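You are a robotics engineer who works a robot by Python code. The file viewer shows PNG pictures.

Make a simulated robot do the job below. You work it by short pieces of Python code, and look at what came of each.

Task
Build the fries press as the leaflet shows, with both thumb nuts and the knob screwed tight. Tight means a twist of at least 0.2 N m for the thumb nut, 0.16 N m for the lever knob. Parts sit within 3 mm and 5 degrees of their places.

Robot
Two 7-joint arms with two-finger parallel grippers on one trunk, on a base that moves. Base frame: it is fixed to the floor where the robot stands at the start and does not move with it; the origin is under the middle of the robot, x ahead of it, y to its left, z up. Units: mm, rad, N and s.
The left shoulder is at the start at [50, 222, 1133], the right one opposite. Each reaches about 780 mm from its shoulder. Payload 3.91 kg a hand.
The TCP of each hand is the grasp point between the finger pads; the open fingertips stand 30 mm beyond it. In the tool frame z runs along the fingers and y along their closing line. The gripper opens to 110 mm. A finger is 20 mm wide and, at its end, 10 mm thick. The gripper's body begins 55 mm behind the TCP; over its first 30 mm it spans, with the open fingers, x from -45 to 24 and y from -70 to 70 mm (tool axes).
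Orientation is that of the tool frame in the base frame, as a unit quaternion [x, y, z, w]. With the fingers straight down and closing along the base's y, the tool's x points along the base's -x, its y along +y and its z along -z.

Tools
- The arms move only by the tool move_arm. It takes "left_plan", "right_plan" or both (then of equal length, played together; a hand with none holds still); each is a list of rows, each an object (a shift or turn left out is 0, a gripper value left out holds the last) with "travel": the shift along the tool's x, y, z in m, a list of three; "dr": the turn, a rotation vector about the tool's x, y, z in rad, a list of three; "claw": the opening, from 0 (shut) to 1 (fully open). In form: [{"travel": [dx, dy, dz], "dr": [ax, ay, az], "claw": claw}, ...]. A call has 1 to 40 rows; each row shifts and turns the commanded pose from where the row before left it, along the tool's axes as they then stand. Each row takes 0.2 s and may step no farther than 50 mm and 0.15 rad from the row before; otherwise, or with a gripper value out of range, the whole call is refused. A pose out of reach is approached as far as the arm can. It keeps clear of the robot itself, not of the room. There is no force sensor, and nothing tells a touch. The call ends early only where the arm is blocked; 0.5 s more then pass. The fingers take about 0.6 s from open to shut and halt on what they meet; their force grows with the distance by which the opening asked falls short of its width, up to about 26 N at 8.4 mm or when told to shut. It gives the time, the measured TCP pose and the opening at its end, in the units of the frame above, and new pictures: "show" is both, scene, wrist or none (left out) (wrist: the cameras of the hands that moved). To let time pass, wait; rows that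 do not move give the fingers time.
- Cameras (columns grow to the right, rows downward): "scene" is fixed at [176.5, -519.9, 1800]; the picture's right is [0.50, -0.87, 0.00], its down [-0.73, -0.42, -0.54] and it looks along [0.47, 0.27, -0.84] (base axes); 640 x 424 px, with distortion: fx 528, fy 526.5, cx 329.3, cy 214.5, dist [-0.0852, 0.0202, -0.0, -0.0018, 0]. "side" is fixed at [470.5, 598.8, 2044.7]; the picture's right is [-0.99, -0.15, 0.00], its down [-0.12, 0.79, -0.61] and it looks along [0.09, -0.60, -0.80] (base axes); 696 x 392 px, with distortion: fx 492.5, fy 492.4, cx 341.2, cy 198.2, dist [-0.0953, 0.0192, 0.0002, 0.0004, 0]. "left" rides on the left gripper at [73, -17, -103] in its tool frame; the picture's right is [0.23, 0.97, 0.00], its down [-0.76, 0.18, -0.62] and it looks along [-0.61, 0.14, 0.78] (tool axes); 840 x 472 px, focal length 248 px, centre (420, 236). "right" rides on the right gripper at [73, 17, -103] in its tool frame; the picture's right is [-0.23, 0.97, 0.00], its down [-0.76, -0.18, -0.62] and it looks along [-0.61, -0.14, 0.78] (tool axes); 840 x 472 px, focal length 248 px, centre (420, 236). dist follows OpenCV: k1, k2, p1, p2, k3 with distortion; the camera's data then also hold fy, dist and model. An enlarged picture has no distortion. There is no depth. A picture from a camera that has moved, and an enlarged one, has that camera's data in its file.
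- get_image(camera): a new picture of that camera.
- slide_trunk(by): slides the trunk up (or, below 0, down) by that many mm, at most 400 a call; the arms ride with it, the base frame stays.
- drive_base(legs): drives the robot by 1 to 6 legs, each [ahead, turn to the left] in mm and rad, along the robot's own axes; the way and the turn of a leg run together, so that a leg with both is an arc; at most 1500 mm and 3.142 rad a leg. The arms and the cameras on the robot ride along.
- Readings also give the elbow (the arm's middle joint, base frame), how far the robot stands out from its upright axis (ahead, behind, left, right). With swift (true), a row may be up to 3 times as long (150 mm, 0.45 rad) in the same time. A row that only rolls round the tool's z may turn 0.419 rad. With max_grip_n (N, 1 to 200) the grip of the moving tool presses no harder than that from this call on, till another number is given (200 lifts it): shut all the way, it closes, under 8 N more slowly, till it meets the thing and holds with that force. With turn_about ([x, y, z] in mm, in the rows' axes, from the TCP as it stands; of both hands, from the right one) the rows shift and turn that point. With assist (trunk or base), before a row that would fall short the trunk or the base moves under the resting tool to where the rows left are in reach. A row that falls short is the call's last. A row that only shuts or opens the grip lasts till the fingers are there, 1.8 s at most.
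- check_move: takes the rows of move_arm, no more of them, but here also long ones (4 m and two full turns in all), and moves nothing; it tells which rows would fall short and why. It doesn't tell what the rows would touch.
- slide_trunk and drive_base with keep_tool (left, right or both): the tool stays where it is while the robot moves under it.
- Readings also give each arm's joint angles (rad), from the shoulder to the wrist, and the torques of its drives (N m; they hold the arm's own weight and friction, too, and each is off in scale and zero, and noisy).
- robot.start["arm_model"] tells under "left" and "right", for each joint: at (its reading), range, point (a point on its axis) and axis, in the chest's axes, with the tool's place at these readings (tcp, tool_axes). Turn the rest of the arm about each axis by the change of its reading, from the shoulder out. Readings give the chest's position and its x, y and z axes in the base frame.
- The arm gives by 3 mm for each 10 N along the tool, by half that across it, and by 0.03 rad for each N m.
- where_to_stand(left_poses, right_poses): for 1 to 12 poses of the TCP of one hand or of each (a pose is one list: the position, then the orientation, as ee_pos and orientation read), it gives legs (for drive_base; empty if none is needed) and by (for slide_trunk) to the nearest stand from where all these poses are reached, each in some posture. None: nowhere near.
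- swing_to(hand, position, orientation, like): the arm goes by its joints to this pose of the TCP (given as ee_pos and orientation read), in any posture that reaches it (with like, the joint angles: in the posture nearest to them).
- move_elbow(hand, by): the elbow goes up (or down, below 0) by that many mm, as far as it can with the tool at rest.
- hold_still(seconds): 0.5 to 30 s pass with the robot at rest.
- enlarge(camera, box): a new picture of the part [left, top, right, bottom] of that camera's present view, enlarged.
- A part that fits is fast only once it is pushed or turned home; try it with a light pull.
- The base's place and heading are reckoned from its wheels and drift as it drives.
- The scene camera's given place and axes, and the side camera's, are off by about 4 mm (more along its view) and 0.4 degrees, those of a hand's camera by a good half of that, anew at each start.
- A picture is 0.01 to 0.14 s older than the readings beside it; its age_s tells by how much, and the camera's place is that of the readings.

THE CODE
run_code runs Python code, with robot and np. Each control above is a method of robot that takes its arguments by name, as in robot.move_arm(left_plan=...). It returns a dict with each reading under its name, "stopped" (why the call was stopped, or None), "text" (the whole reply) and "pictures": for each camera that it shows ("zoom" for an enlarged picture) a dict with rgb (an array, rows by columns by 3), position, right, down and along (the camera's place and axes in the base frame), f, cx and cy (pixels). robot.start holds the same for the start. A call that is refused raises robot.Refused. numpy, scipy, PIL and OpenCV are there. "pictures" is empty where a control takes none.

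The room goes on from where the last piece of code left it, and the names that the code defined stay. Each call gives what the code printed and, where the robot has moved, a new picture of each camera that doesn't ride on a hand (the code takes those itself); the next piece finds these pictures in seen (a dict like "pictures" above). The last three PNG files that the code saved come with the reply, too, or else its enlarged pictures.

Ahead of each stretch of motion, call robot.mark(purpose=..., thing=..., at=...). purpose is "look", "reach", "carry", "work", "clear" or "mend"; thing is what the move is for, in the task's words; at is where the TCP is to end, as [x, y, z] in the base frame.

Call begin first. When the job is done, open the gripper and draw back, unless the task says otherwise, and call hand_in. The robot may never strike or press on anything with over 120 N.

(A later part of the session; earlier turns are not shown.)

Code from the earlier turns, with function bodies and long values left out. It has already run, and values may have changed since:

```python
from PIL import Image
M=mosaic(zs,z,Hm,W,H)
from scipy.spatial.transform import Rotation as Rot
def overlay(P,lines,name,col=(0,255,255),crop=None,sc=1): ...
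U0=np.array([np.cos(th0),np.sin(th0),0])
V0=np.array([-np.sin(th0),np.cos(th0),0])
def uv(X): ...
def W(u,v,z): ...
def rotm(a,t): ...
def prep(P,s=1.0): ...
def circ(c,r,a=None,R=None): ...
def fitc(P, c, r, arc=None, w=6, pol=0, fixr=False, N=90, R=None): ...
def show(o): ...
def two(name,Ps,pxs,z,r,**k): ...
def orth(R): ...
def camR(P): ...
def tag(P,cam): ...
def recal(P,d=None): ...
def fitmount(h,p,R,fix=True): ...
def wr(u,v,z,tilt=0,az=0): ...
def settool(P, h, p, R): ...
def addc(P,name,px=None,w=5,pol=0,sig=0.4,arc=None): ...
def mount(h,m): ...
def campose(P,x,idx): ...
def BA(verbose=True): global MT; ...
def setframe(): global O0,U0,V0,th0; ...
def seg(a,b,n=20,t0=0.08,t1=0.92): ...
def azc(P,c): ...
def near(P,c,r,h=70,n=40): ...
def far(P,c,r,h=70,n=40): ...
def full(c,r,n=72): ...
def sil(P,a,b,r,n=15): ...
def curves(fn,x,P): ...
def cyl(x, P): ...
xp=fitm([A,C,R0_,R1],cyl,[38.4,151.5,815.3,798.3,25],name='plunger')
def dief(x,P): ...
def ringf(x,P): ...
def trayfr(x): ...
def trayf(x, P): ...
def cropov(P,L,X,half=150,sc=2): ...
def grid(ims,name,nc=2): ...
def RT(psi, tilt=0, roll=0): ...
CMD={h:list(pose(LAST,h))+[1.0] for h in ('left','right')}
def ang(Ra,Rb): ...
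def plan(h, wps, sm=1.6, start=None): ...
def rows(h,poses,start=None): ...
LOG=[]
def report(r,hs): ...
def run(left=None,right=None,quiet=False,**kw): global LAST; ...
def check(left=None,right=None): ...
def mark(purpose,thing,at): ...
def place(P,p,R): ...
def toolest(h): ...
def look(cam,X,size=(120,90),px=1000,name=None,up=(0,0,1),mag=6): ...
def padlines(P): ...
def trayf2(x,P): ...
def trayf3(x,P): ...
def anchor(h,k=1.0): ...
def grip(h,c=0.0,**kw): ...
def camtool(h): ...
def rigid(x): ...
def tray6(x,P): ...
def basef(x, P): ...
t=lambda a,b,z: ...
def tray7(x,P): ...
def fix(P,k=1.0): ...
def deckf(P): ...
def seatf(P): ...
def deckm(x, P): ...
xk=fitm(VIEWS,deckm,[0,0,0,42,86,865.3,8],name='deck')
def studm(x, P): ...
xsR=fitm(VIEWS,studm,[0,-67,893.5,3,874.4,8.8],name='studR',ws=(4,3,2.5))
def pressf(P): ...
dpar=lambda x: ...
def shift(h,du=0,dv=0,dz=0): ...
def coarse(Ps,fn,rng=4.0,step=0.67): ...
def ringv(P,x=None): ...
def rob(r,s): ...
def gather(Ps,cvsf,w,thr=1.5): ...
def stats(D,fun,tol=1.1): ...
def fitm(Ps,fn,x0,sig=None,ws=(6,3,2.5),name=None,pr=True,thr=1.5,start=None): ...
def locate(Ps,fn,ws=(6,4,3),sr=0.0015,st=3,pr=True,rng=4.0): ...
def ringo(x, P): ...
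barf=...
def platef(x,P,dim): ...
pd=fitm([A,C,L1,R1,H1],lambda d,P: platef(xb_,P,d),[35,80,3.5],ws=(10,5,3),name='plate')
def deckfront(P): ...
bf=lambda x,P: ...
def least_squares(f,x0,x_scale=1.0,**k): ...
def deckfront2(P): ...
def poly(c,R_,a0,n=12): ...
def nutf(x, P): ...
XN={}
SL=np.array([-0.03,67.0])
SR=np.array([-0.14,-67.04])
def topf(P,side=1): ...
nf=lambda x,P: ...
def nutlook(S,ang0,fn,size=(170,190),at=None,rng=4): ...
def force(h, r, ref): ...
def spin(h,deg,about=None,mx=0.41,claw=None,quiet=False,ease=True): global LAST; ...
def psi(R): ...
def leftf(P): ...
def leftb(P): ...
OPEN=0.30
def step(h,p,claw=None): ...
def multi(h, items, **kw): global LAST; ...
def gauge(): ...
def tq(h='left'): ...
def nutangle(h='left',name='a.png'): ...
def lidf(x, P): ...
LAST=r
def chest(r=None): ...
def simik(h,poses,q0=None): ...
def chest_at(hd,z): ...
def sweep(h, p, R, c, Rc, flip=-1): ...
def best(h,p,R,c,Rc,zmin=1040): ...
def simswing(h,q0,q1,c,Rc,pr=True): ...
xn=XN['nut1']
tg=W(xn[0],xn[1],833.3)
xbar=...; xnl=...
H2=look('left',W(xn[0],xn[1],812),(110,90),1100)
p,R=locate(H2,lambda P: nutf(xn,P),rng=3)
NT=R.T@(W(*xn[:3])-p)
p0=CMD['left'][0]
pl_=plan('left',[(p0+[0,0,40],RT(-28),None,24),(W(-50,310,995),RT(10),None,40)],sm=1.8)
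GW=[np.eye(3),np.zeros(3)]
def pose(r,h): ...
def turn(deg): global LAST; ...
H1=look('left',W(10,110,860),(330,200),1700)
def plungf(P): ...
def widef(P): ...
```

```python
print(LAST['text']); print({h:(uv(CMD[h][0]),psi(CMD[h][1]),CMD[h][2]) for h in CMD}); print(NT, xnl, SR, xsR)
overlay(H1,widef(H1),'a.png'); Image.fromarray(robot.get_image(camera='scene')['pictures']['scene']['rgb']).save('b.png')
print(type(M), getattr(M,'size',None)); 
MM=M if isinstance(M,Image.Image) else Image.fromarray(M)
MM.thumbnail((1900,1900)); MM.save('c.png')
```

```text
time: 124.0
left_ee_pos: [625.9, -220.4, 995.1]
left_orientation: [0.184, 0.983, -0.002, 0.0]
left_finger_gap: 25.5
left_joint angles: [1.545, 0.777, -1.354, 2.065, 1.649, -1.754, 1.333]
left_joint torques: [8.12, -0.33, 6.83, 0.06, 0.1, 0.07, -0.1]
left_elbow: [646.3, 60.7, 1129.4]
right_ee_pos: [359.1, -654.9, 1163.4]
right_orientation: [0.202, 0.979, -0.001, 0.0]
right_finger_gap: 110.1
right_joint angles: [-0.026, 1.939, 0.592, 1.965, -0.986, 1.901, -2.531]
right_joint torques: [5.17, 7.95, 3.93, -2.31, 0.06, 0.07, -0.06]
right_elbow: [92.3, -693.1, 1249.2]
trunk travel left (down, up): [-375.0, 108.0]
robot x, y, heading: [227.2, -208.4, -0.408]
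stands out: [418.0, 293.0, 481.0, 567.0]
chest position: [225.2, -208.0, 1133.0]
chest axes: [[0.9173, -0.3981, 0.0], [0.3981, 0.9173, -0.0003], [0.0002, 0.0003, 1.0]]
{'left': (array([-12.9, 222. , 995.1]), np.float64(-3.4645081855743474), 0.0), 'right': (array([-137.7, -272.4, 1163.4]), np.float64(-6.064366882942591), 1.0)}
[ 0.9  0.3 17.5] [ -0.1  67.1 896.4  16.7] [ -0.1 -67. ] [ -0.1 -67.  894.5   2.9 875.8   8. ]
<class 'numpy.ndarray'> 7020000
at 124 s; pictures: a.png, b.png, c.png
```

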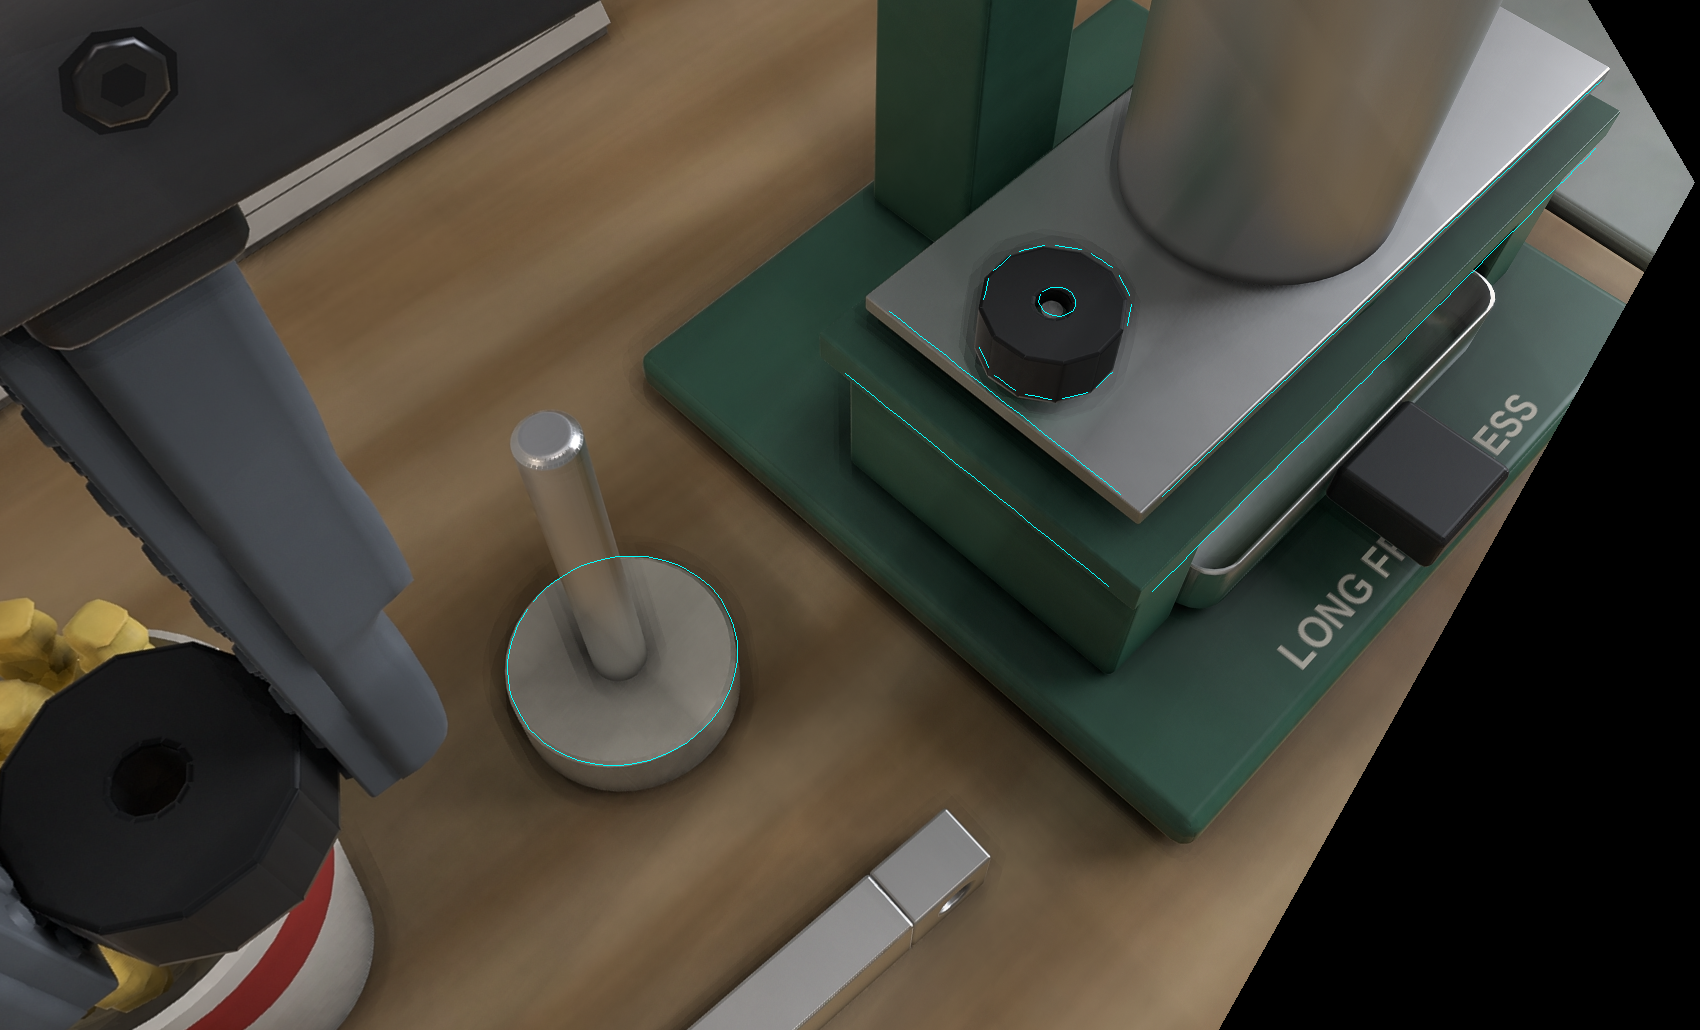

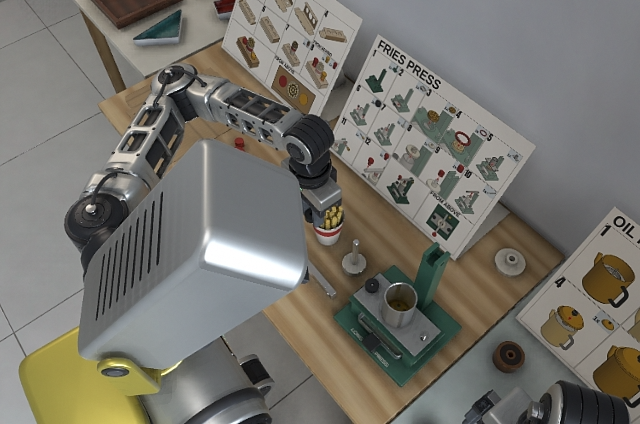

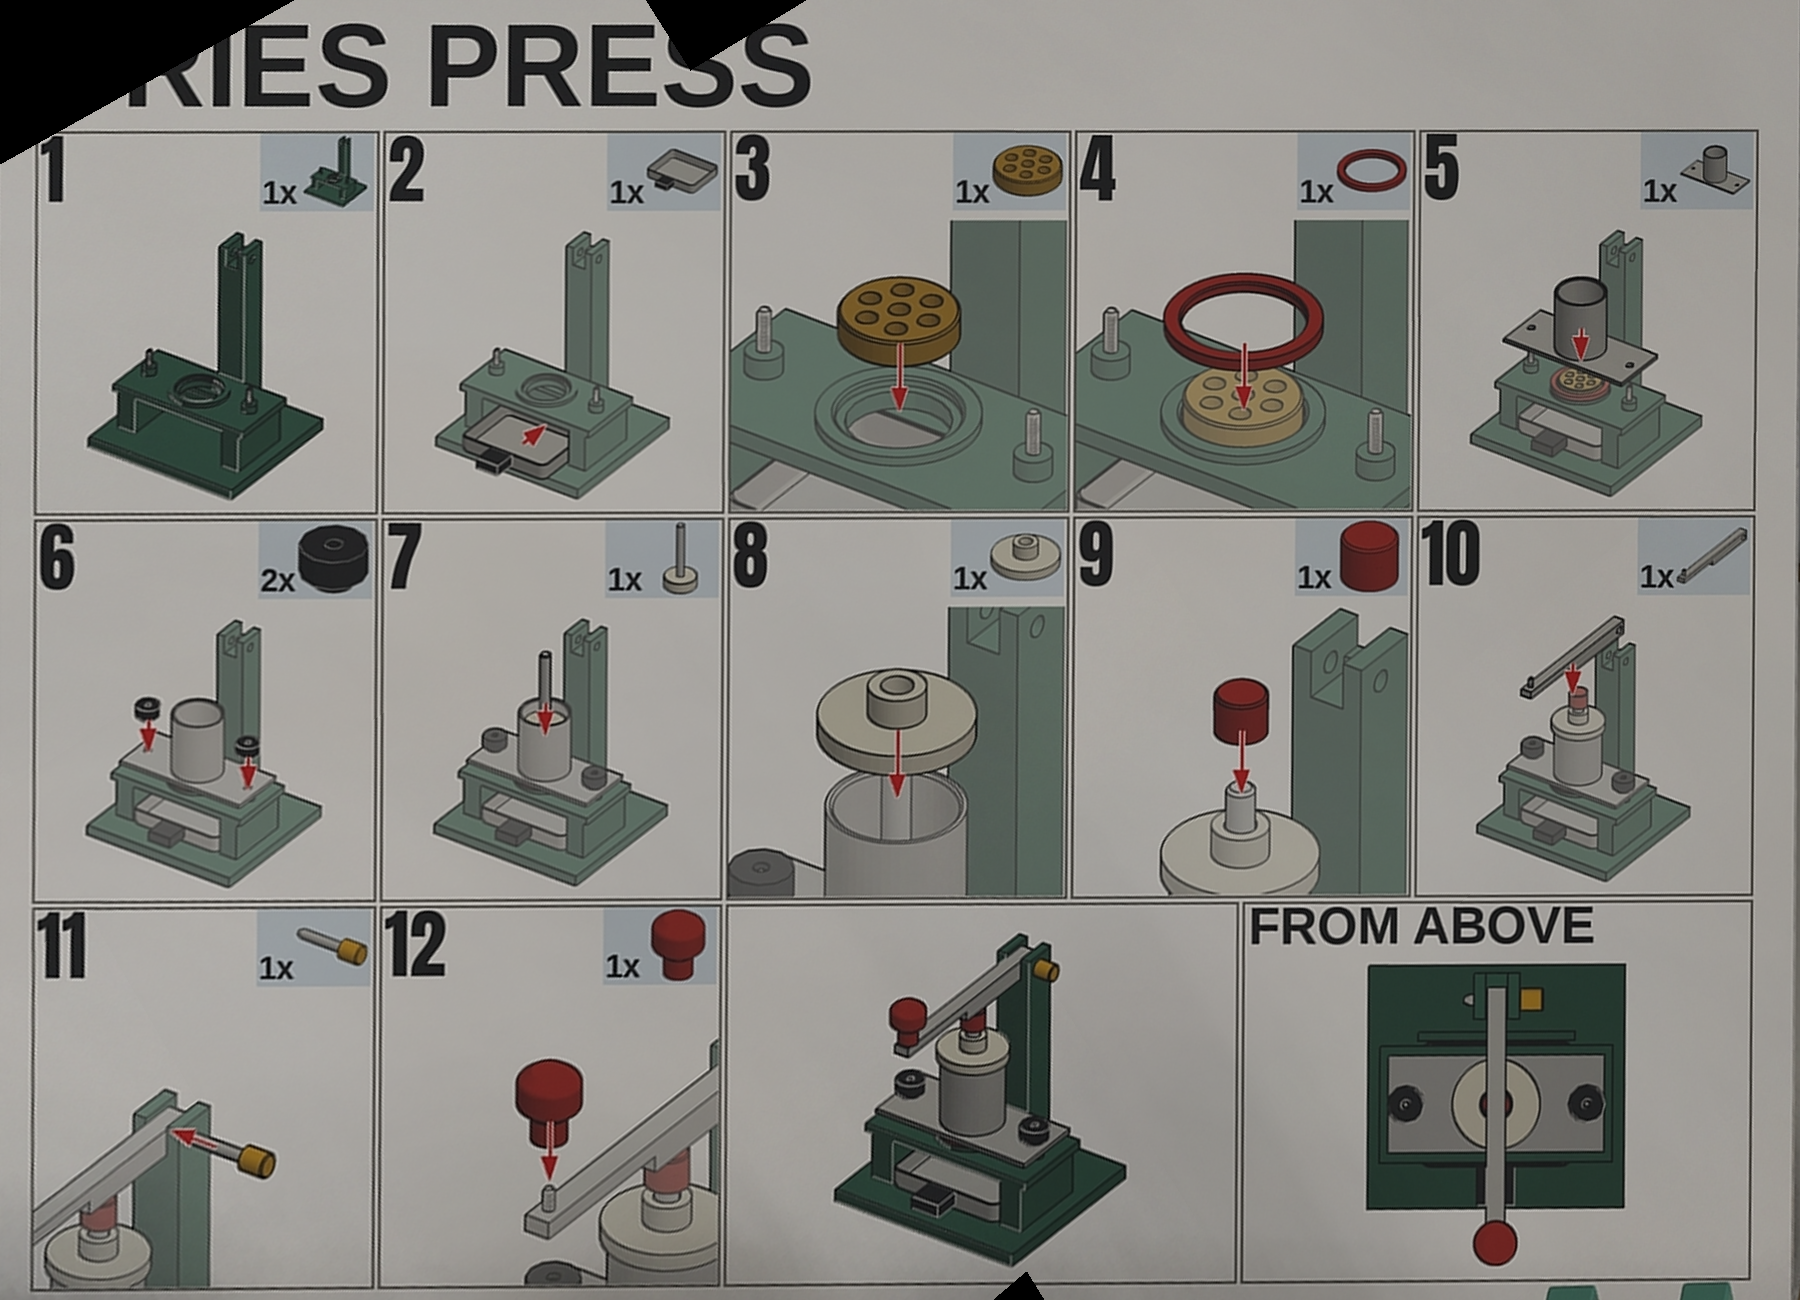

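```python
p,R=locate(H1,widef)
print(robot.mark.__doc__)
CM0=[CMD['left'][0].copy(),CMD['left'][1].copy(),CMD['left'][2]]
fix(H1)
R1_=RT(83); 
tgt=W(SR[0],SR[1],916.5)-R1_@NT
print(uv(tgt))
PL=plan('left',[(W(-8,60,998),RT(50),None,45),(W(-3,-52,995),R1_,None,40),(tgt+[0,0,35],None,None,25),(tgt+[0,0,3],None,None,18)],sm=1.8)
for (a,b,c),s in zip(PL,simik('left',PL)): print(uv(a),round(psi(b)),np.round(s[0],2),round(s[1],1),uv(s[3][3]).round())
check(left=PL)
```

```text
true [-13.3 221.4 995.5] -read [-0.4 -0.6  0.4] -cam [-0.7 -2.  -0.5] -cmd [-0.4 -0.6  0.4] rot [0.01, -0.02, -0.05] 0/60 40/40 19/20 32/40 24/25 18/24 5/5 4/5 2/5 5/5 5/5 5/5 0/5 5/5 5/5 5/5 5/5 5/5 60/72
None
[  0.3 -66.2 934. ]
[-13.1 214.6 995.6] -1 [ 1.6  0.7 -1.4  2.   1.6 -1.8  1.4] 0.0 [ -75.  491. 1132.]
[-12.4 195.5 995.9] 5 [ 1.6  0.7 -1.4  2.   1.6 -1.8  1.5] 0.0 [ -65.  474. 1133.]
[-11.7 172.  996.3] 13 [ 1.6  0.6 -1.4  2.   1.6 -1.8  1.7] 0.0 [ -54.  453. 1135.]
[-10.9 148.4 996.6] 21 [ 1.6  0.5 -1.4  1.9  1.6 -1.7  1.9] 0.0 [ -45.  431. 1137.]
[-10.1 124.8 997. ] 29 [ 1.6  0.4 -1.4  1.9  1.6 -1.7  2. ] 0.0 [ -38.  408. 1139.]
[ -9.4 101.3 997.4] 36 [ 1.6  0.4 -1.4  1.8  1.6 -1.7  2.2] 0.0 [ -33.  385. 1141.]
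[ -8.6  77.7 997.7] 44 [ 1.6  0.3 -1.4  1.7  1.6 -1.7  2.3] 0.0 [ -29.  362. 1143.]
[ -7.7  53.1 997.7] 52 [ 1.6  0.2 -1.4  1.7  1.6 -1.7  2.5] 0.0 [ -28.  338. 1145.]
[ -6.5  27.  997.1] 60 [ 1.6  0.1 -1.4  1.6  1.6 -1.7  2.6] 0.0 [ -28.  312. 1147.]
[ -5.3   0.5 996.4] 68 [ 1.6  0.  -1.4  1.5  1.6 -1.7  2.7] 0.0 [ -31.  286. 1149.]
[ -4.2 -26.  995.7] 75 [ 1.6 -0.1 -1.4  1.4  1.6 -1.7  2.8] 0.0 [ -37.  259. 1150.]
[ -2.6 -48.7 990. ] 81 [ 1.6 -0.1 -1.5  1.2  1.6 -1.7  2.9] 0.0 [ -43.  235. 1149.]
[ -0.7 -62.  974.4] 83 [ 1.6 -0.2 -1.5  1.2  1.6 -1.6  2.9] 0.0 [ -48.  222. 1141.]
[  0.2 -66.1 955.9] 83 [ 1.6 -0.2 -1.5  1.1  1.5 -1.6  2.9] 0.0 [ -49.  218. 1132.]
[  0.3 -66.2 942. ] 83 [ 1.5 -0.2 -1.5  1.1  1.5 -1.6  2.9] 0.0 [ -49.  218. 1125.]
[  0.3 -66.2 937. ] 83 [ 1.5 -0.2 -1.5  1.1  1.5 -1.6  2.9] 0.0 [ -49.  218. 1122.]
16 rows: every row is in reach
at 124 s; pictures: scene, side
```

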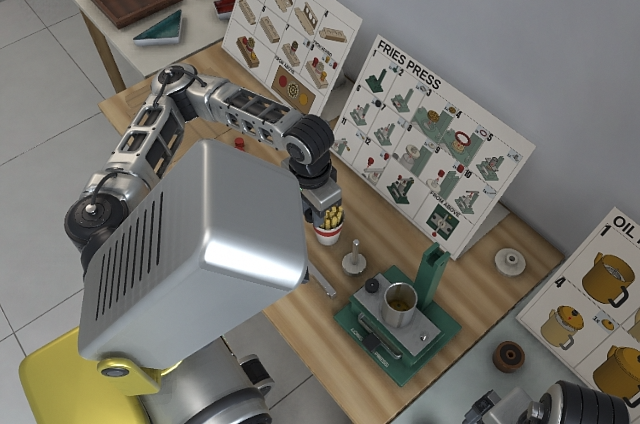

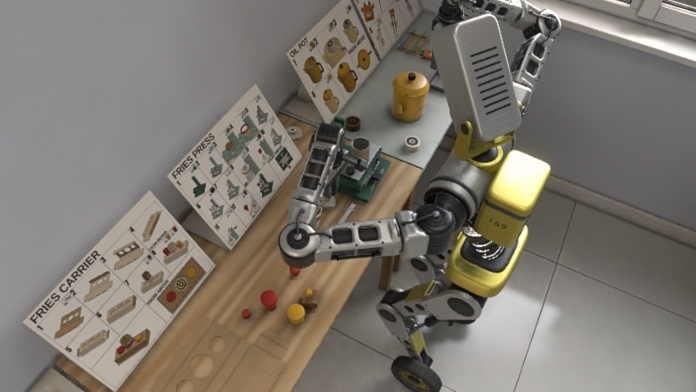

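```python
mark('carry','second thumb nut',W(SR[0],SR[1],918))
run(left=PL); FREE=LAST
fnR=lambda P: topf(P,-1)
H2=look('left',W(0,-45,895),(170,190),1400)
overlay(H2,fnR(H2)+studm(xsR,H2)[:3],'a.png')
```

```text
left t 127.5 at [  0.2 -66.3 936.9] err [-0.1 -0.1 -0.1] rot [-0.16, 0.03, -0.52] gap 25.5 q [1.54, -0.2, -1.54, 1.16, 1.52, -1.59, 2.91] elb [ -46.  217. 1125.] tq7 -0.04
  base [227.1, -208.4, -0.408] chest [224.0, -210.4, 1131.4] stopped None
at 127 s; pictures: scene, side, a.png
```

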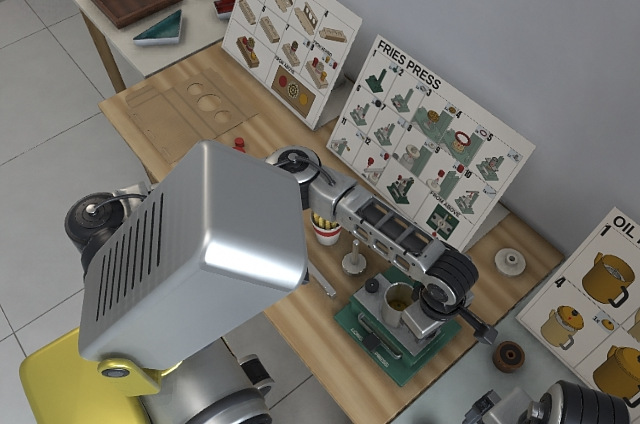

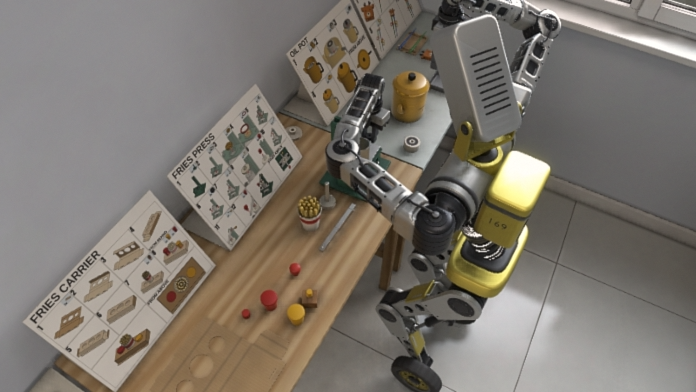

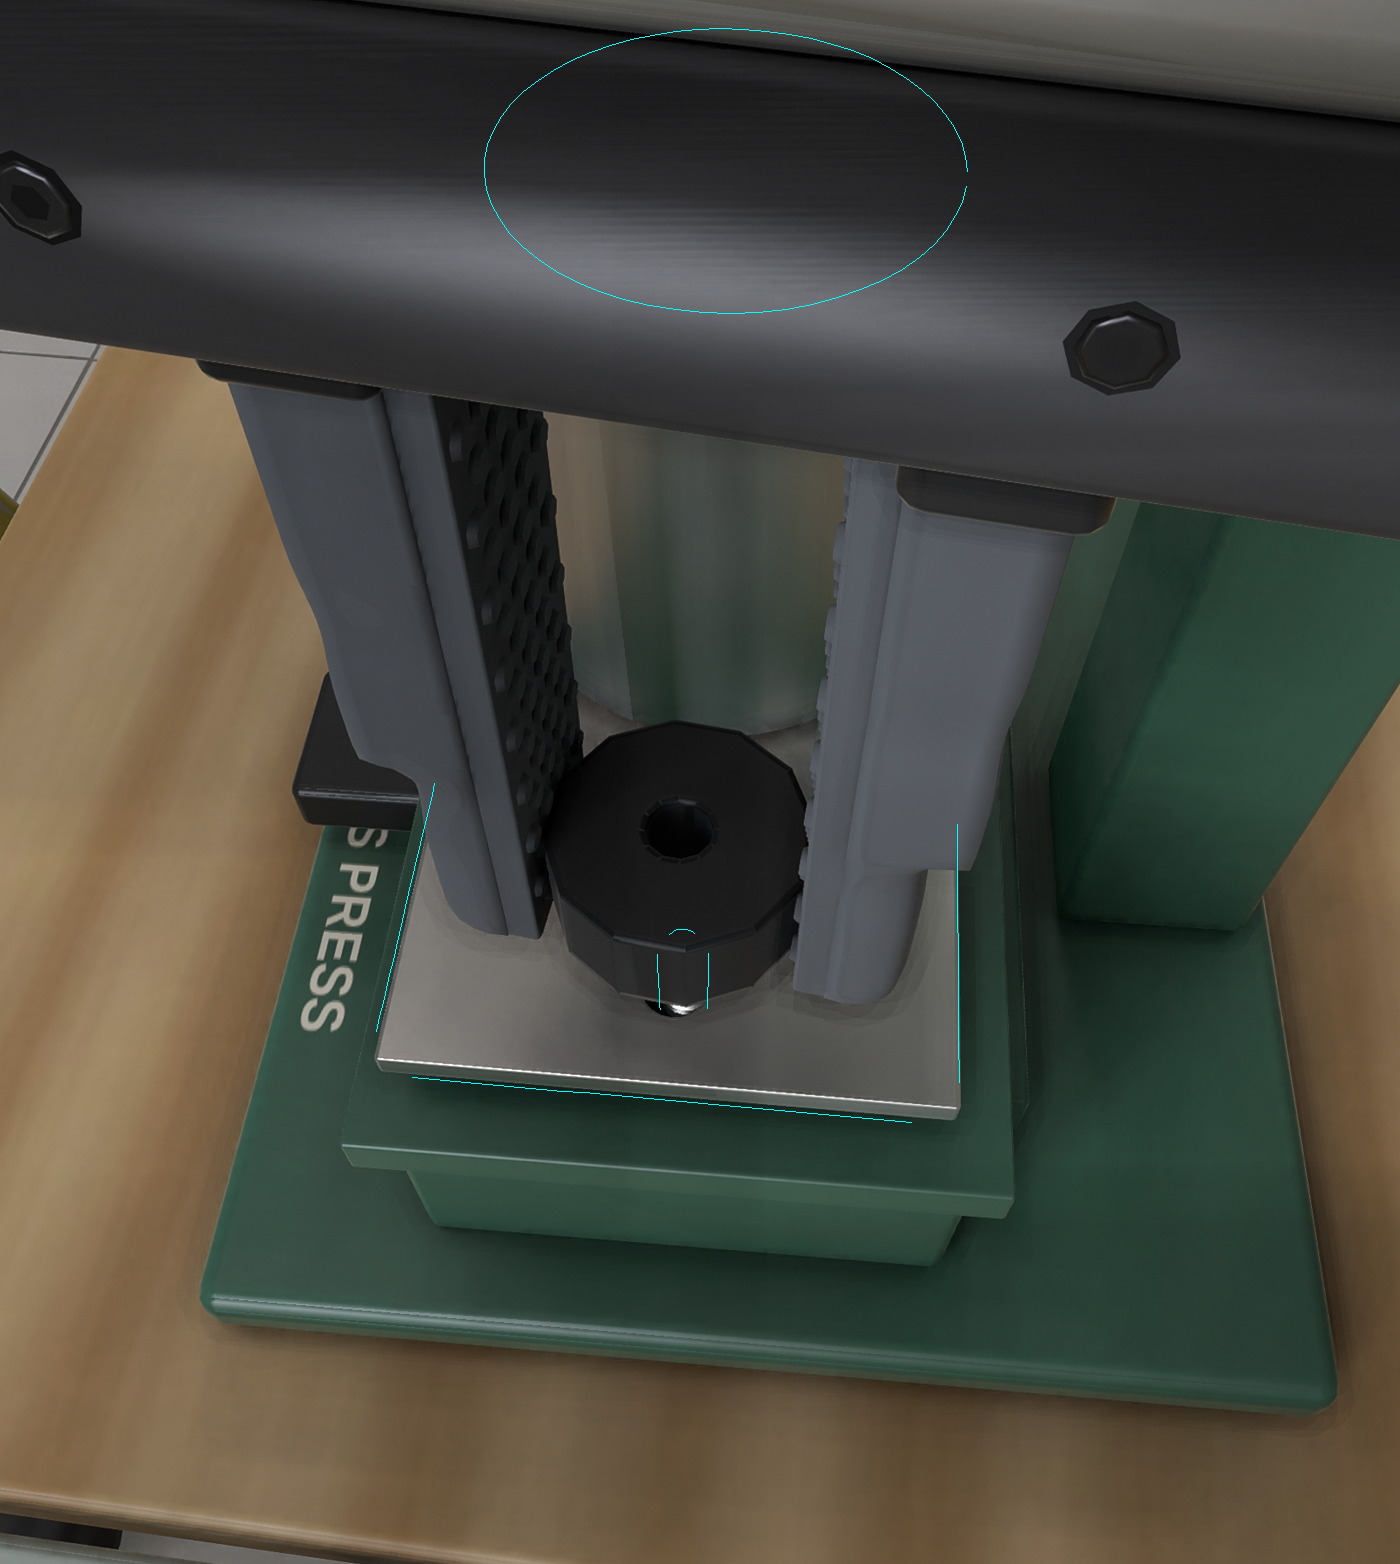

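```python
print(xk,pd)
S2=look('scene',W(0,-50,900),(150,150),900)
overlay(S2,[full(pose(LAST,'left')[0]+pose(LAST,'left')[1]@NT,13.3)]+platef(xbar,S2,pd)+studm(xsR,S2)[:3],'b.png')
```

```text
[  0.   -0.   -0.1  42.   86.  866.1   7.5] [34.8 80.   0.2]
at 127 s; pictures: b.png
```

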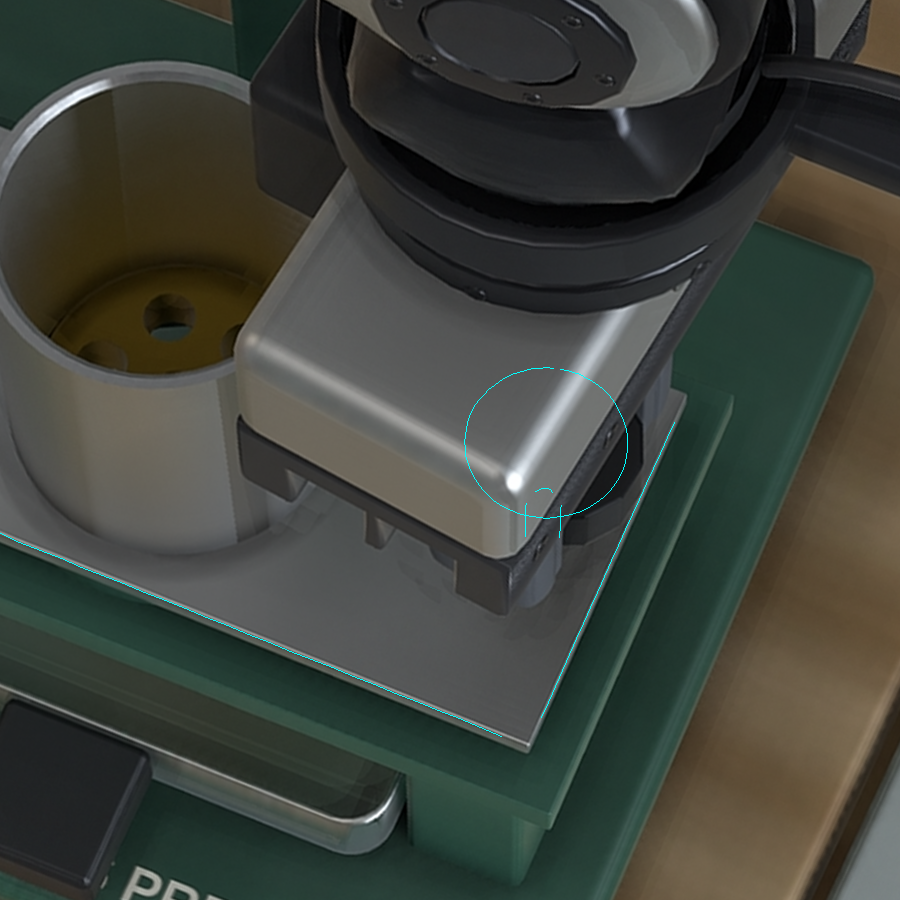

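```python
def endR(P):
    t=rigid(xbar); a,b=34.85,80.0
    return [seg(t(-a,-78,0),t(-a,-48,0),20),seg(t(a,-78,0),t(a,-48,0),20),seg(t(-a,-b,0),t(a,-b,0),24),
            seg(W(-42,-84,866.1),W(-42,-40,866.1),20),seg(W(42,-84,866.1),W(42,-30,866.1),20),seg(W(-42,-86,866.1),W(42,-86,866.1),24),seg(W(-42,-86,858.6),W(42,-86,858.6),24)]
p,R=locate(H2,endR)
x=fitm([H2],nf,[*uv(p+R@NT),psi(R)+15],[2,2,2,10],name='nut',ws=(10,5,3,2.5)); print('  in tool',R.T@(W(*x[:3])-p))
overlay(H2,nf(x,H2)+endR(H2)+studm(xsR,H2)[:3]+[barf(xbar,H2)[1],near(H2,rigid(xbar)(0,0,0),29,60),seg(W(60.5,-16,806),W(60.5,-16,940)),seg(W(93.6,-16,806),W(93.6,-16,940))],'a.png',crop=[250,600,1350,1350],sc=1.5)
print('nut top',x[:3],'tilt',np.degrees(np.arccos(-R[2,2])))
```

```text
true [ -0.  -68.9 937.6] -read [-0.2 -2.6  0.7] -cam [-1.7 -2.5  0.3] -cmd [-0.3 -2.6  0.6] rot [-0.01, -0.0, -0.03] 20/20 20/20 24/24 6/20 0/20 4/24 24/24
nut [-0.43, -69.81, 920.28, 97.52] 17/24 5/5 4/5 2/5 4/5 5/5 2/5 5/5 4/5 3/5 5/5 4/5 5/5
  in tool [ 0.9  0.3 17.3]
nut top [ -0.4 -69.8 920.3] tilt 0.169312633004518
at 127 s; pictures: a.png
```

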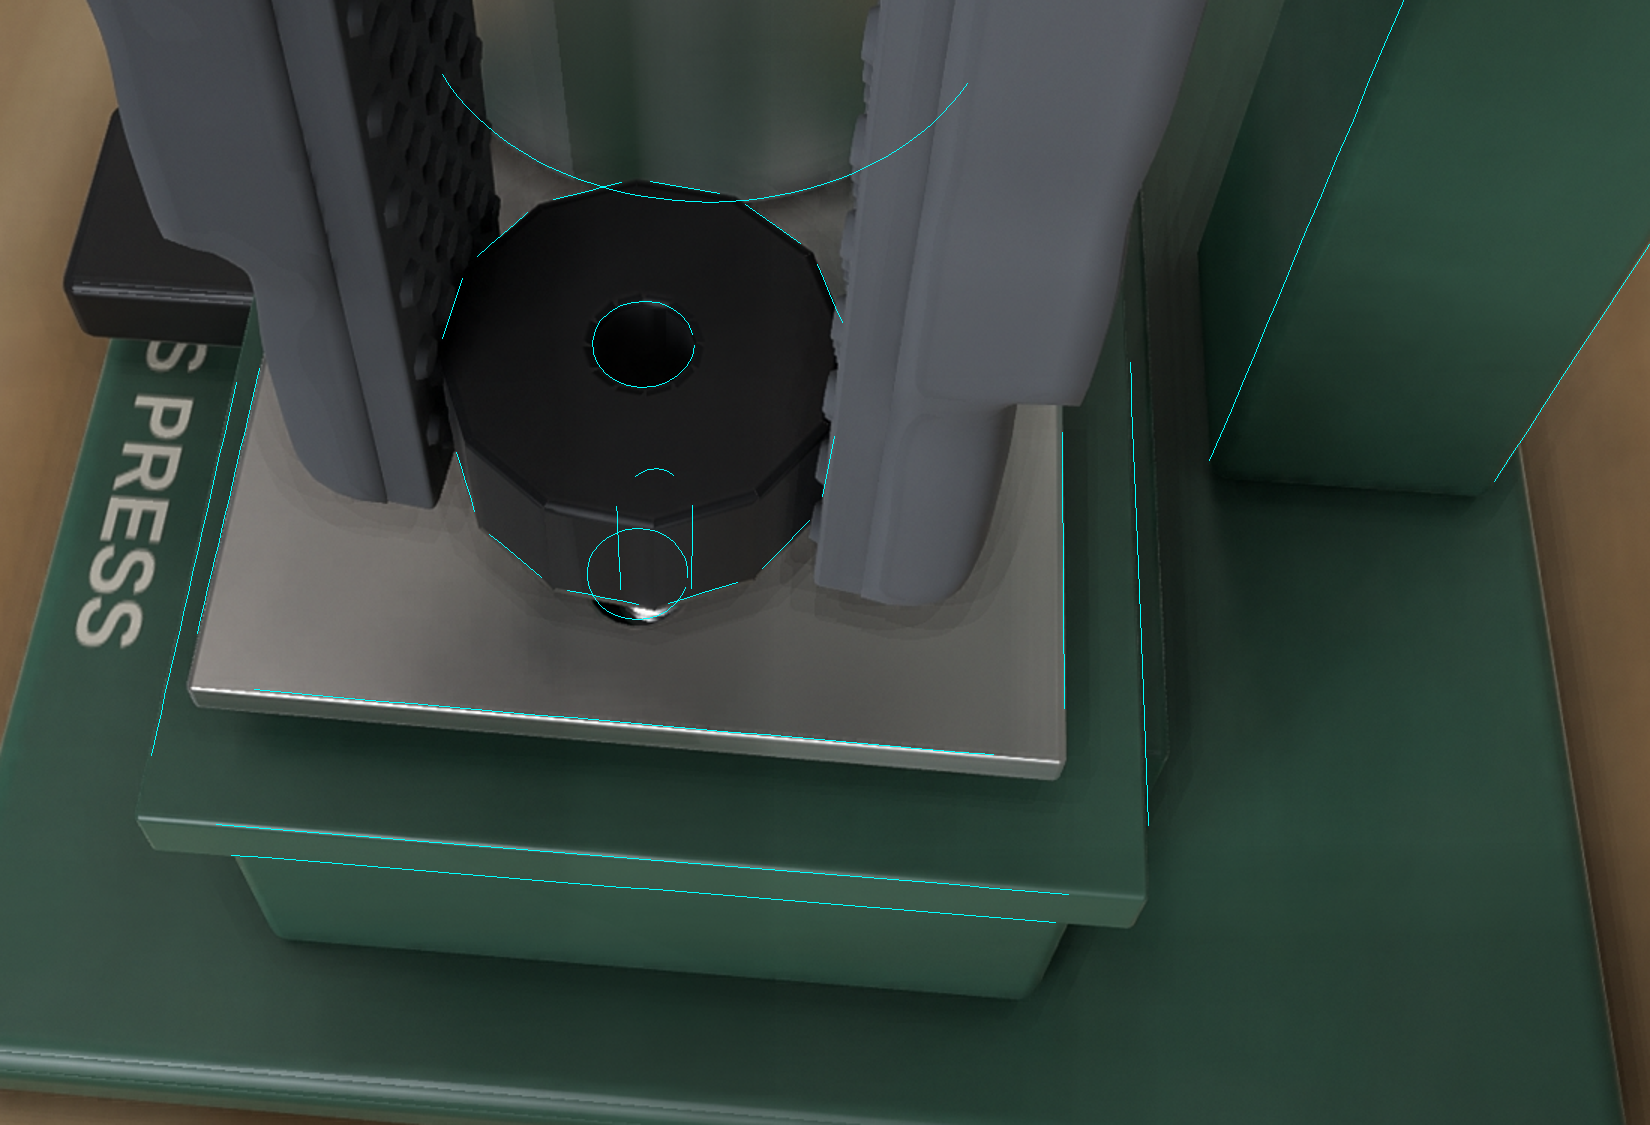

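```python
fix(H2); NT=np.array([0.9,0.3,17.3])
Rc_=CMD['left'][1]; at=lambda z: W(SR[0],SR[1],z)-Rc_@NT
mark('carry','second thumb nut',at(900))
run(left=plan('left',[(at(916),None,None,4),(at(906),None,None,4)],sm=1.2))
print(force('left',LAST,FREE))
H3=look('left',W(0,-55,885),(150,130),1400); p,R=locate(H3,endR)
x=fitm([H3],nf,[*uv(p+R@NT),psi(R)+15],[2,2,2,10],name='nut',ws=(10,5,3,2.5)); print('  in tool',R.T@(W(*x[:3])-p))
overlay(H3,nf(x,H3)+endR(H3)+studm(xsR,H3)[:3],'a.png')
```

```text
left t 128.8 at [  0.3 -62.8 922.5] err [ 0.   3.4 -0.8] rot [-0.1, -0.06, -0.52] gap 25.5 q [1.51, -0.19, -1.56, 1.18, 1.5, -1.57, 2.91] elb [ -48.  224. 1111.] tq7 0.01
  base [227.1, -208.4, -0.408] chest [223.9, -210.3, 1131.4] stopped None
[-0.6  0.8  1.6]
true [ -0.  -66.  922.5] -read [-0.3 -3.2  0. ] -cam [-0.8 -2.4  0.2] -cmd [-0.3  0.2 -0.8] rot [-0.01, -0.0, -0.06] 20/20 19/20 24/24 15/20 0/20 24/24 23/24
nut [-0.37, -66.77, 905.08, 97.35] 16/24 5/5 4/5 2/5 2/5 5/5 5/5 5/5 5/5 3/5 5/5 5/5 5/5
  in tool [ 0.8  0.3 17.4]
at 129 s; pictures: scene, side, a.png
```

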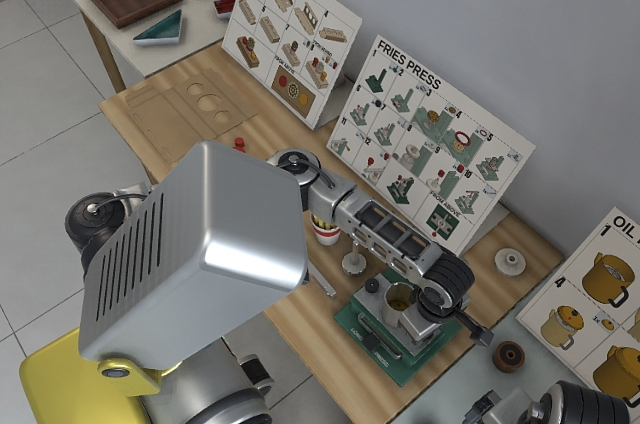

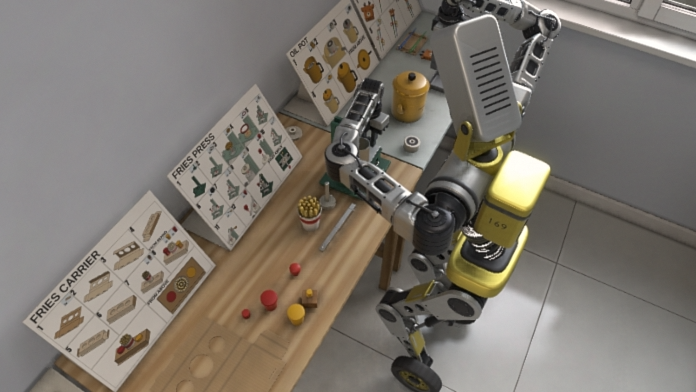

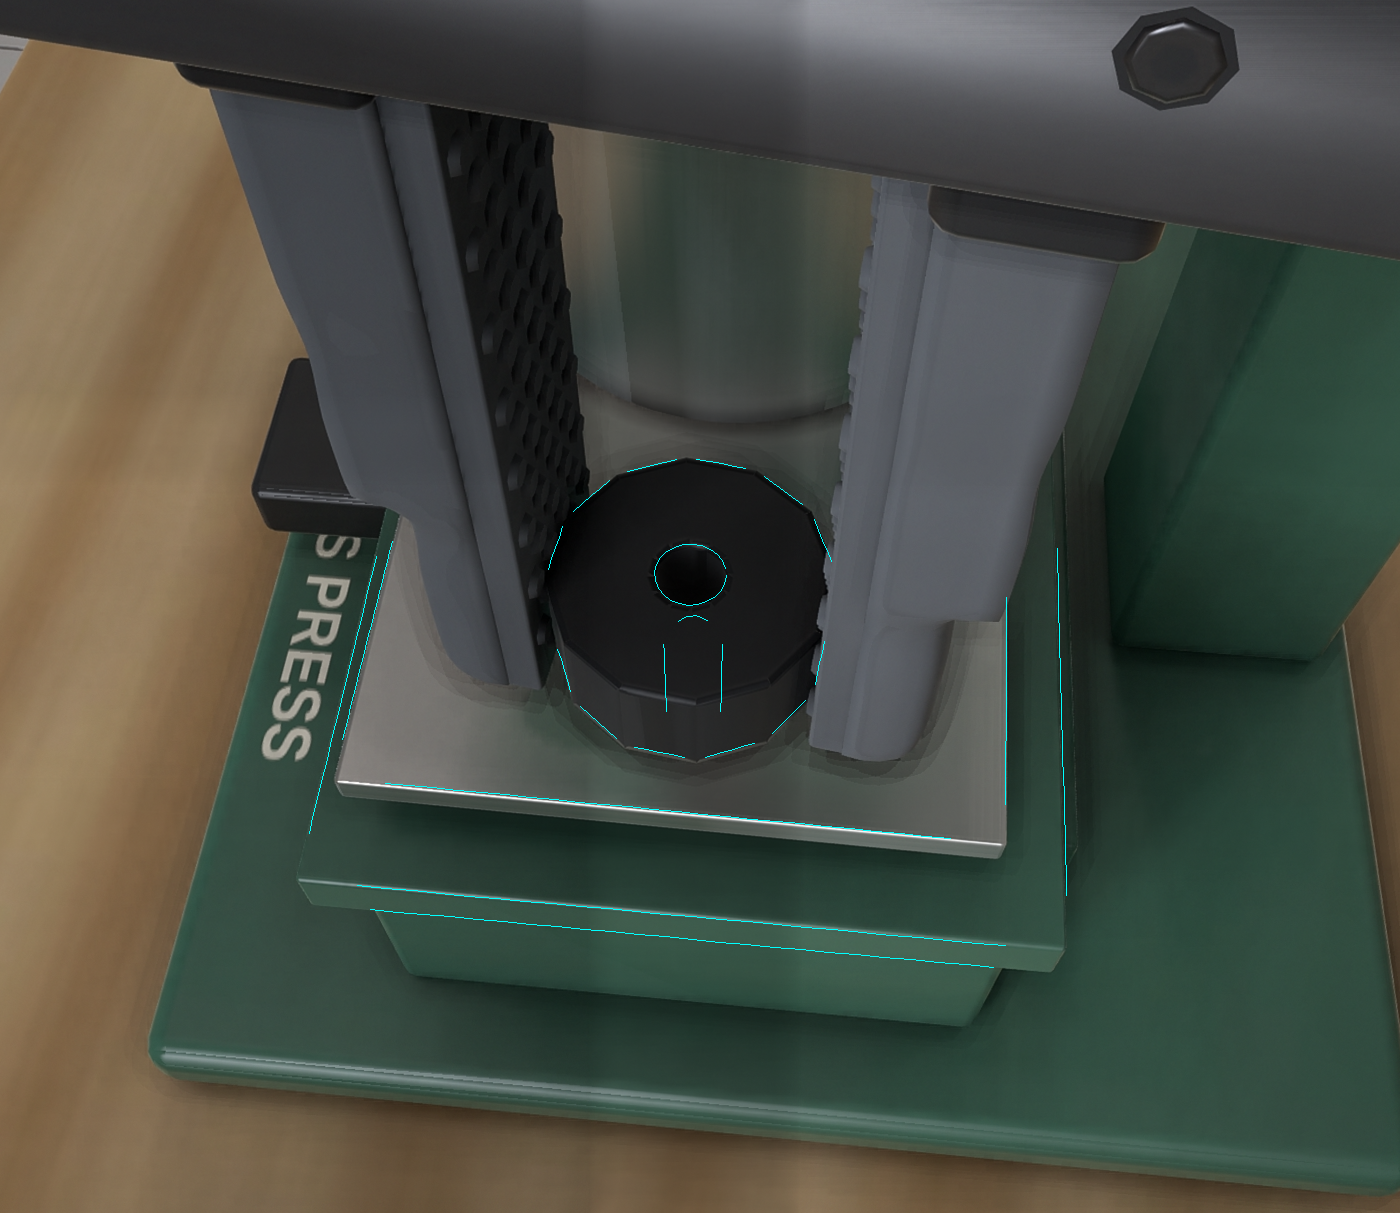

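```python
for r,c in LOG[-45:]:
    p,R=pose(r,'left'); print(r['time'],uv(p),'cmd',uv(c['left'][0]),round(psi(c['left'][1])),round(psi(R),1),'claw',c['left'][2],'gap',r['left_finger_gap'],'tq',r['left_joint torques'][6])
```

```text
52.7 [  0.3   1.3 953.4] cmd [ -1.1   0.3 952.9] 0 0.0 claw 0.62 gap 67.6 tq -0.05
56.0 [-74.9 313.  854.3] cmd [-75.  313.1 853.3] 39 38.6 claw 0.36 gap 40.4 tq -0.09
57.1 [-74.7 314.4 831.6] cmd [-75.  313.1 832.8] 39 38.9 claw 0.32 gap 35.6 tq -0.1
57.6 [-74.7 314.5 831.5] cmd [-75.  313.1 832.8] 39 38.9 claw 0.0 gap 25.3 tq -0.12
60.6 [  1.7  67.7 931.1] cmd [ -0.   66.1 933.7] 69 68.8 claw 0.0 gap 25.3 tq -0.12
61.9 [ -0.6  69.1 923.3] cmd [  0.   66.7 923.8] 69 68.8 claw 0.0 gap 25.3 tq -0.05
62.7 [ -1.   68.5 920.6] cmd [  0.3  66.3 919.3] 69 68.8 claw 0.0 gap 25.3 tq -0.05
63.5 [ -0.5  67.2 916.9] cmd [  0.4  66.1 915.3] 69 68.8 claw 0.0 gap 25.4 tq -0.11
64.2 [ -0.5  67.2 916.9] cmd [  0.4  66.1 911.8] 69 68.8 claw 0.0 gap 25.3 tq -0.12
66.1 [  0.6  67.7 916. ] cmd [  0.1  67.1 911.8] -51 -50.9 claw 0.0 gap 25.3 tq -0.11
67.3 [  0.   67.7 915.8] cmd [  0.8  67.2 911.8] -126 -125.9 claw 0.0 gap 25.3 tq -0.13
68.7 [ -0.4  67.4 915.8] cmd [  1.1  66.6 911.8] 159 158.7 claw 0.0 gap 25.3 tq -0.03
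72.3 [ -0.1  67.8 915.8] cmd [  0.3  66.5 914.8] 69 69.1 claw 0.3 gap 33.5 tq -0.06
75.7 [ -1.3  68.1 916.3] cmd [  0.3  66.5 914.8] 159 158.7 claw 0 gap 25.2 tq -0.09
79.3 [  0.3  69.6 915.9] cmd [  0.3  66.5 914.8] 69 69.1 claw 0.3 gap 33.3 tq -0.05
82.8 [ -1.5  67.3 913. ] cmd [  0.6  66.  913.8] 159 159.0 claw 0 gap 25.1 tq -0.02
86.3 [  0.   69.7 913.4] cmd [  0.6  66.  913.8] 69 69.3 claw 0.3 gap 33.4 tq -0.03
89.8 [ -0.5  68.6 912.9] cmd [  0.8  66.  913.2] 159 158.6 claw 0 gap 25.5 tq -0.08
93.3 [ -0.4  68.2 911.3] cmd [  0.8  66.  913.2] 69 69.1 claw 0.3 gap 33.4 tq -0.04
94.8 [ -0.4  68.1 911.7] cmd [  0.8  66.  913.2] -1 -1.4 claw 0 gap 25.3 tq -0.08
95.4 [ -0.4  68.  911.6] cmd [  0.8  66.  913.2] -24 -24.3 claw 0 gap 25.3 tq -0.17
96.0 [ -0.5  67.9 911.5] cmd [  0.8  66.  913.2] -47 -47.5 claw 0 gap 25.3 tq -0.14
96.5 [ -0.6  67.8 911.5] cmd [  0.8  66.  913.2] -70 -70.3 claw 0 gap 25.3 tq -0.06
97.2 [ -0.7  67.9 911.4] cmd [  0.8  66.  913.2] -93 -93.4 claw 0 gap 25.3 tq -0.1
97.8 [ -0.7  67.9 911.4] cmd [  0.8  66.  913.2] -116 -116.5 claw 0 gap 25.3 tq -0.12
98.4 [ -0.8  68.  911.3] cmd [  0.8  66.  913.2] -139 -139.3 claw 0 gap 25.3 tq -0.05
99.0 [ -0.8  68.  911.2] cmd [  0.8  66.  913.2] -162 -162.4 claw 0 gap 25.3 tq -0.13
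99.6 [ -0.8  68.1 911.2] cmd [  0.8  66.  913.2] 175 174.8 claw 0 gap 25.3 tq -0.05
104.0 [ -0.3  67.8 911.5] cmd [  0.8  66.  913.2] -45 -45.3 claw 0 gap 25.3 tq -0.04
104.5 [ -0.4  67.8 911.4] cmd [  0.8  66.  913.2] -68 -67.8 claw 0 gap 25.3 tq -0.18
105.1 [ -0.6  67.7 911.4] cmd [  0.8  66.  913.2] -91 -90.8 claw 0 gap 25.3 tq -0.19
105.8 [ -0.7  67.8 911.4] cmd [  0.8  66.  913.2] -114 -113.9 claw 0 gap 25.3 tq -0.25
106.5 [ -0.3  67.3 913.4] cmd [  0.8  66.  913.2] -134 -133.8 claw 0 gap 25.3 tq -0.25
107.2 [ -0.1  67.4 913.4] cmd [  0.8  66.  913.2] -154 -153.4 claw 0 gap 25.3 tq -0.27
107.9 [  0.1  67.5 913.4] cmd [  0.8  66.  913.2] -174 -173.8 claw 0 gap 25.4 tq -0.27
108.5 [  0.6  68.3 913.8] cmd [  0.8  66.  913.2] 166 166.6 claw 0 gap 25.4 tq -0.33
111.6 [  0.3  69.1 912.8] cmd [  0.8  66.  913.2] -140 -139.7 claw 0 gap 25.4 tq -0.2
112.4 [  0.3  68.8 913.2] cmd [  0.8  66.  913.2] -163 -163.0 claw 0 gap 26.0 tq -0.27
114.5 [ -0.8  69.  913.5] cmd [  0.8  66.  913.2] -163 -163.2 claw 0.3 gap 33.0 tq -0.06
118.6 [-63.6 375.7 854.5] cmd [-61.7 372.3 853.3] -35 -34.6 claw 0.36 gap 38.8 tq -0.03
119.9 [-59.4 372.2 833. ] cmd [-61.7 372.3 833. ] -35 -34.6 claw 0.32 gap 35.1 tq -0.03
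120.4 [-59.4 372.3 832.8] cmd [-61.7 372.3 833. ] -35 -34.6 claw 0.0 gap 25.5 tq 0.0
122.6 [-48.7 309.8 996.6] cmd [-50. 310. 995.] 10 9.9 claw 0.0 gap 25.5 tq -0.06
127.5 [  0.2 -66.3 936.9] cmd [  0.3 -66.2 937. ] 83 82.5 claw 0.0 gap 25.5 tq -0.04
128.8 [  0.3 -62.8 922.5] cmd [  0.3 -66.2 923.3] 83 82.5 claw 0.0 gap 25.5 tq 0.01
at 129 s; pictures: none, as the robot has not moved
```

```python
mark('work','second thumb nut',at(899))
run(left=plan('left',[(at(896.3),None,None,5)],sm=1.0)); print(force('left',LAST,FREE))
H4=look('left',W(0,-55,885),(150,130),1400); p,R=locate(H4,endR)
x=fitm([H4],nf,[*uv(p+R@NT),psi(R)+15],[2,2,2,10],name='nut',ws=(10,5,3,2.5)); print('  in tool',R.T@(W(*x[:3])-p))
if x[2]<901.5:
    spin('left',210,about=[NT[0],NT[1],0]); print(force('left',LAST,FREE))
    H5=look('left',W(0,-65,885),(150,150),1200)
    overlay(H5,[full(W(SR[0],SR[1],899.6),13.3)]+topf(H5,-1)+deckm(xk,H5),'a.png')
```

```text
left t 129.6 at [ -0.  -63.4 916.3] err [-0.3  2.8  2.7] rot [-0.03, -0.16, -0.52] gap 25.5 q [1.5, -0.19, -1.56, 1.18, 1.5, -1.56, 2.91] elb [ -50.  221. 1109.] tq7 0.02
  base [227.2, -208.4, -0.408] chest [223.7, -210.1, 1131.6] stopped None
[1.1 0.5 9.4]
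true [ -0.  -66.1 917.6] -read [ 0.  -2.7  1.3] -cam [-1.3 -4.3 -0.6] -cmd [-0.3  0.1  4. ] rot [-0.02, -0.01, -0.05] 20/20 0/20 24/24 17/20 15/20 24/24 24/24
nut [-0.34, -66.85, 900.11, 97.24] 15/24 5/5 4/5 3/5 4/5 5/5 5/5 5/5 5/5 3/5 4/5 5/5 5/5
  in tool [ 0.8  0.3 17.5]
left t 132.0 at [ -0.6 -67.  916.2] err [0.4 0.5 2.6] rot [-0.43, 0.22, -0.09] gap 25.5 q [1.5, -0.2, -1.59, 1.17, 1.51, -1.53, -0.74] elb [ -51.  219. 1116.] tq7 -0.09
  base [227.1, -208.4, -0.408] chest [224.1, -210.2, 1134.9] stopped None
[ 2.9 -7.5  5.1]
at 132 s; pictures: scene, side, a.png
```

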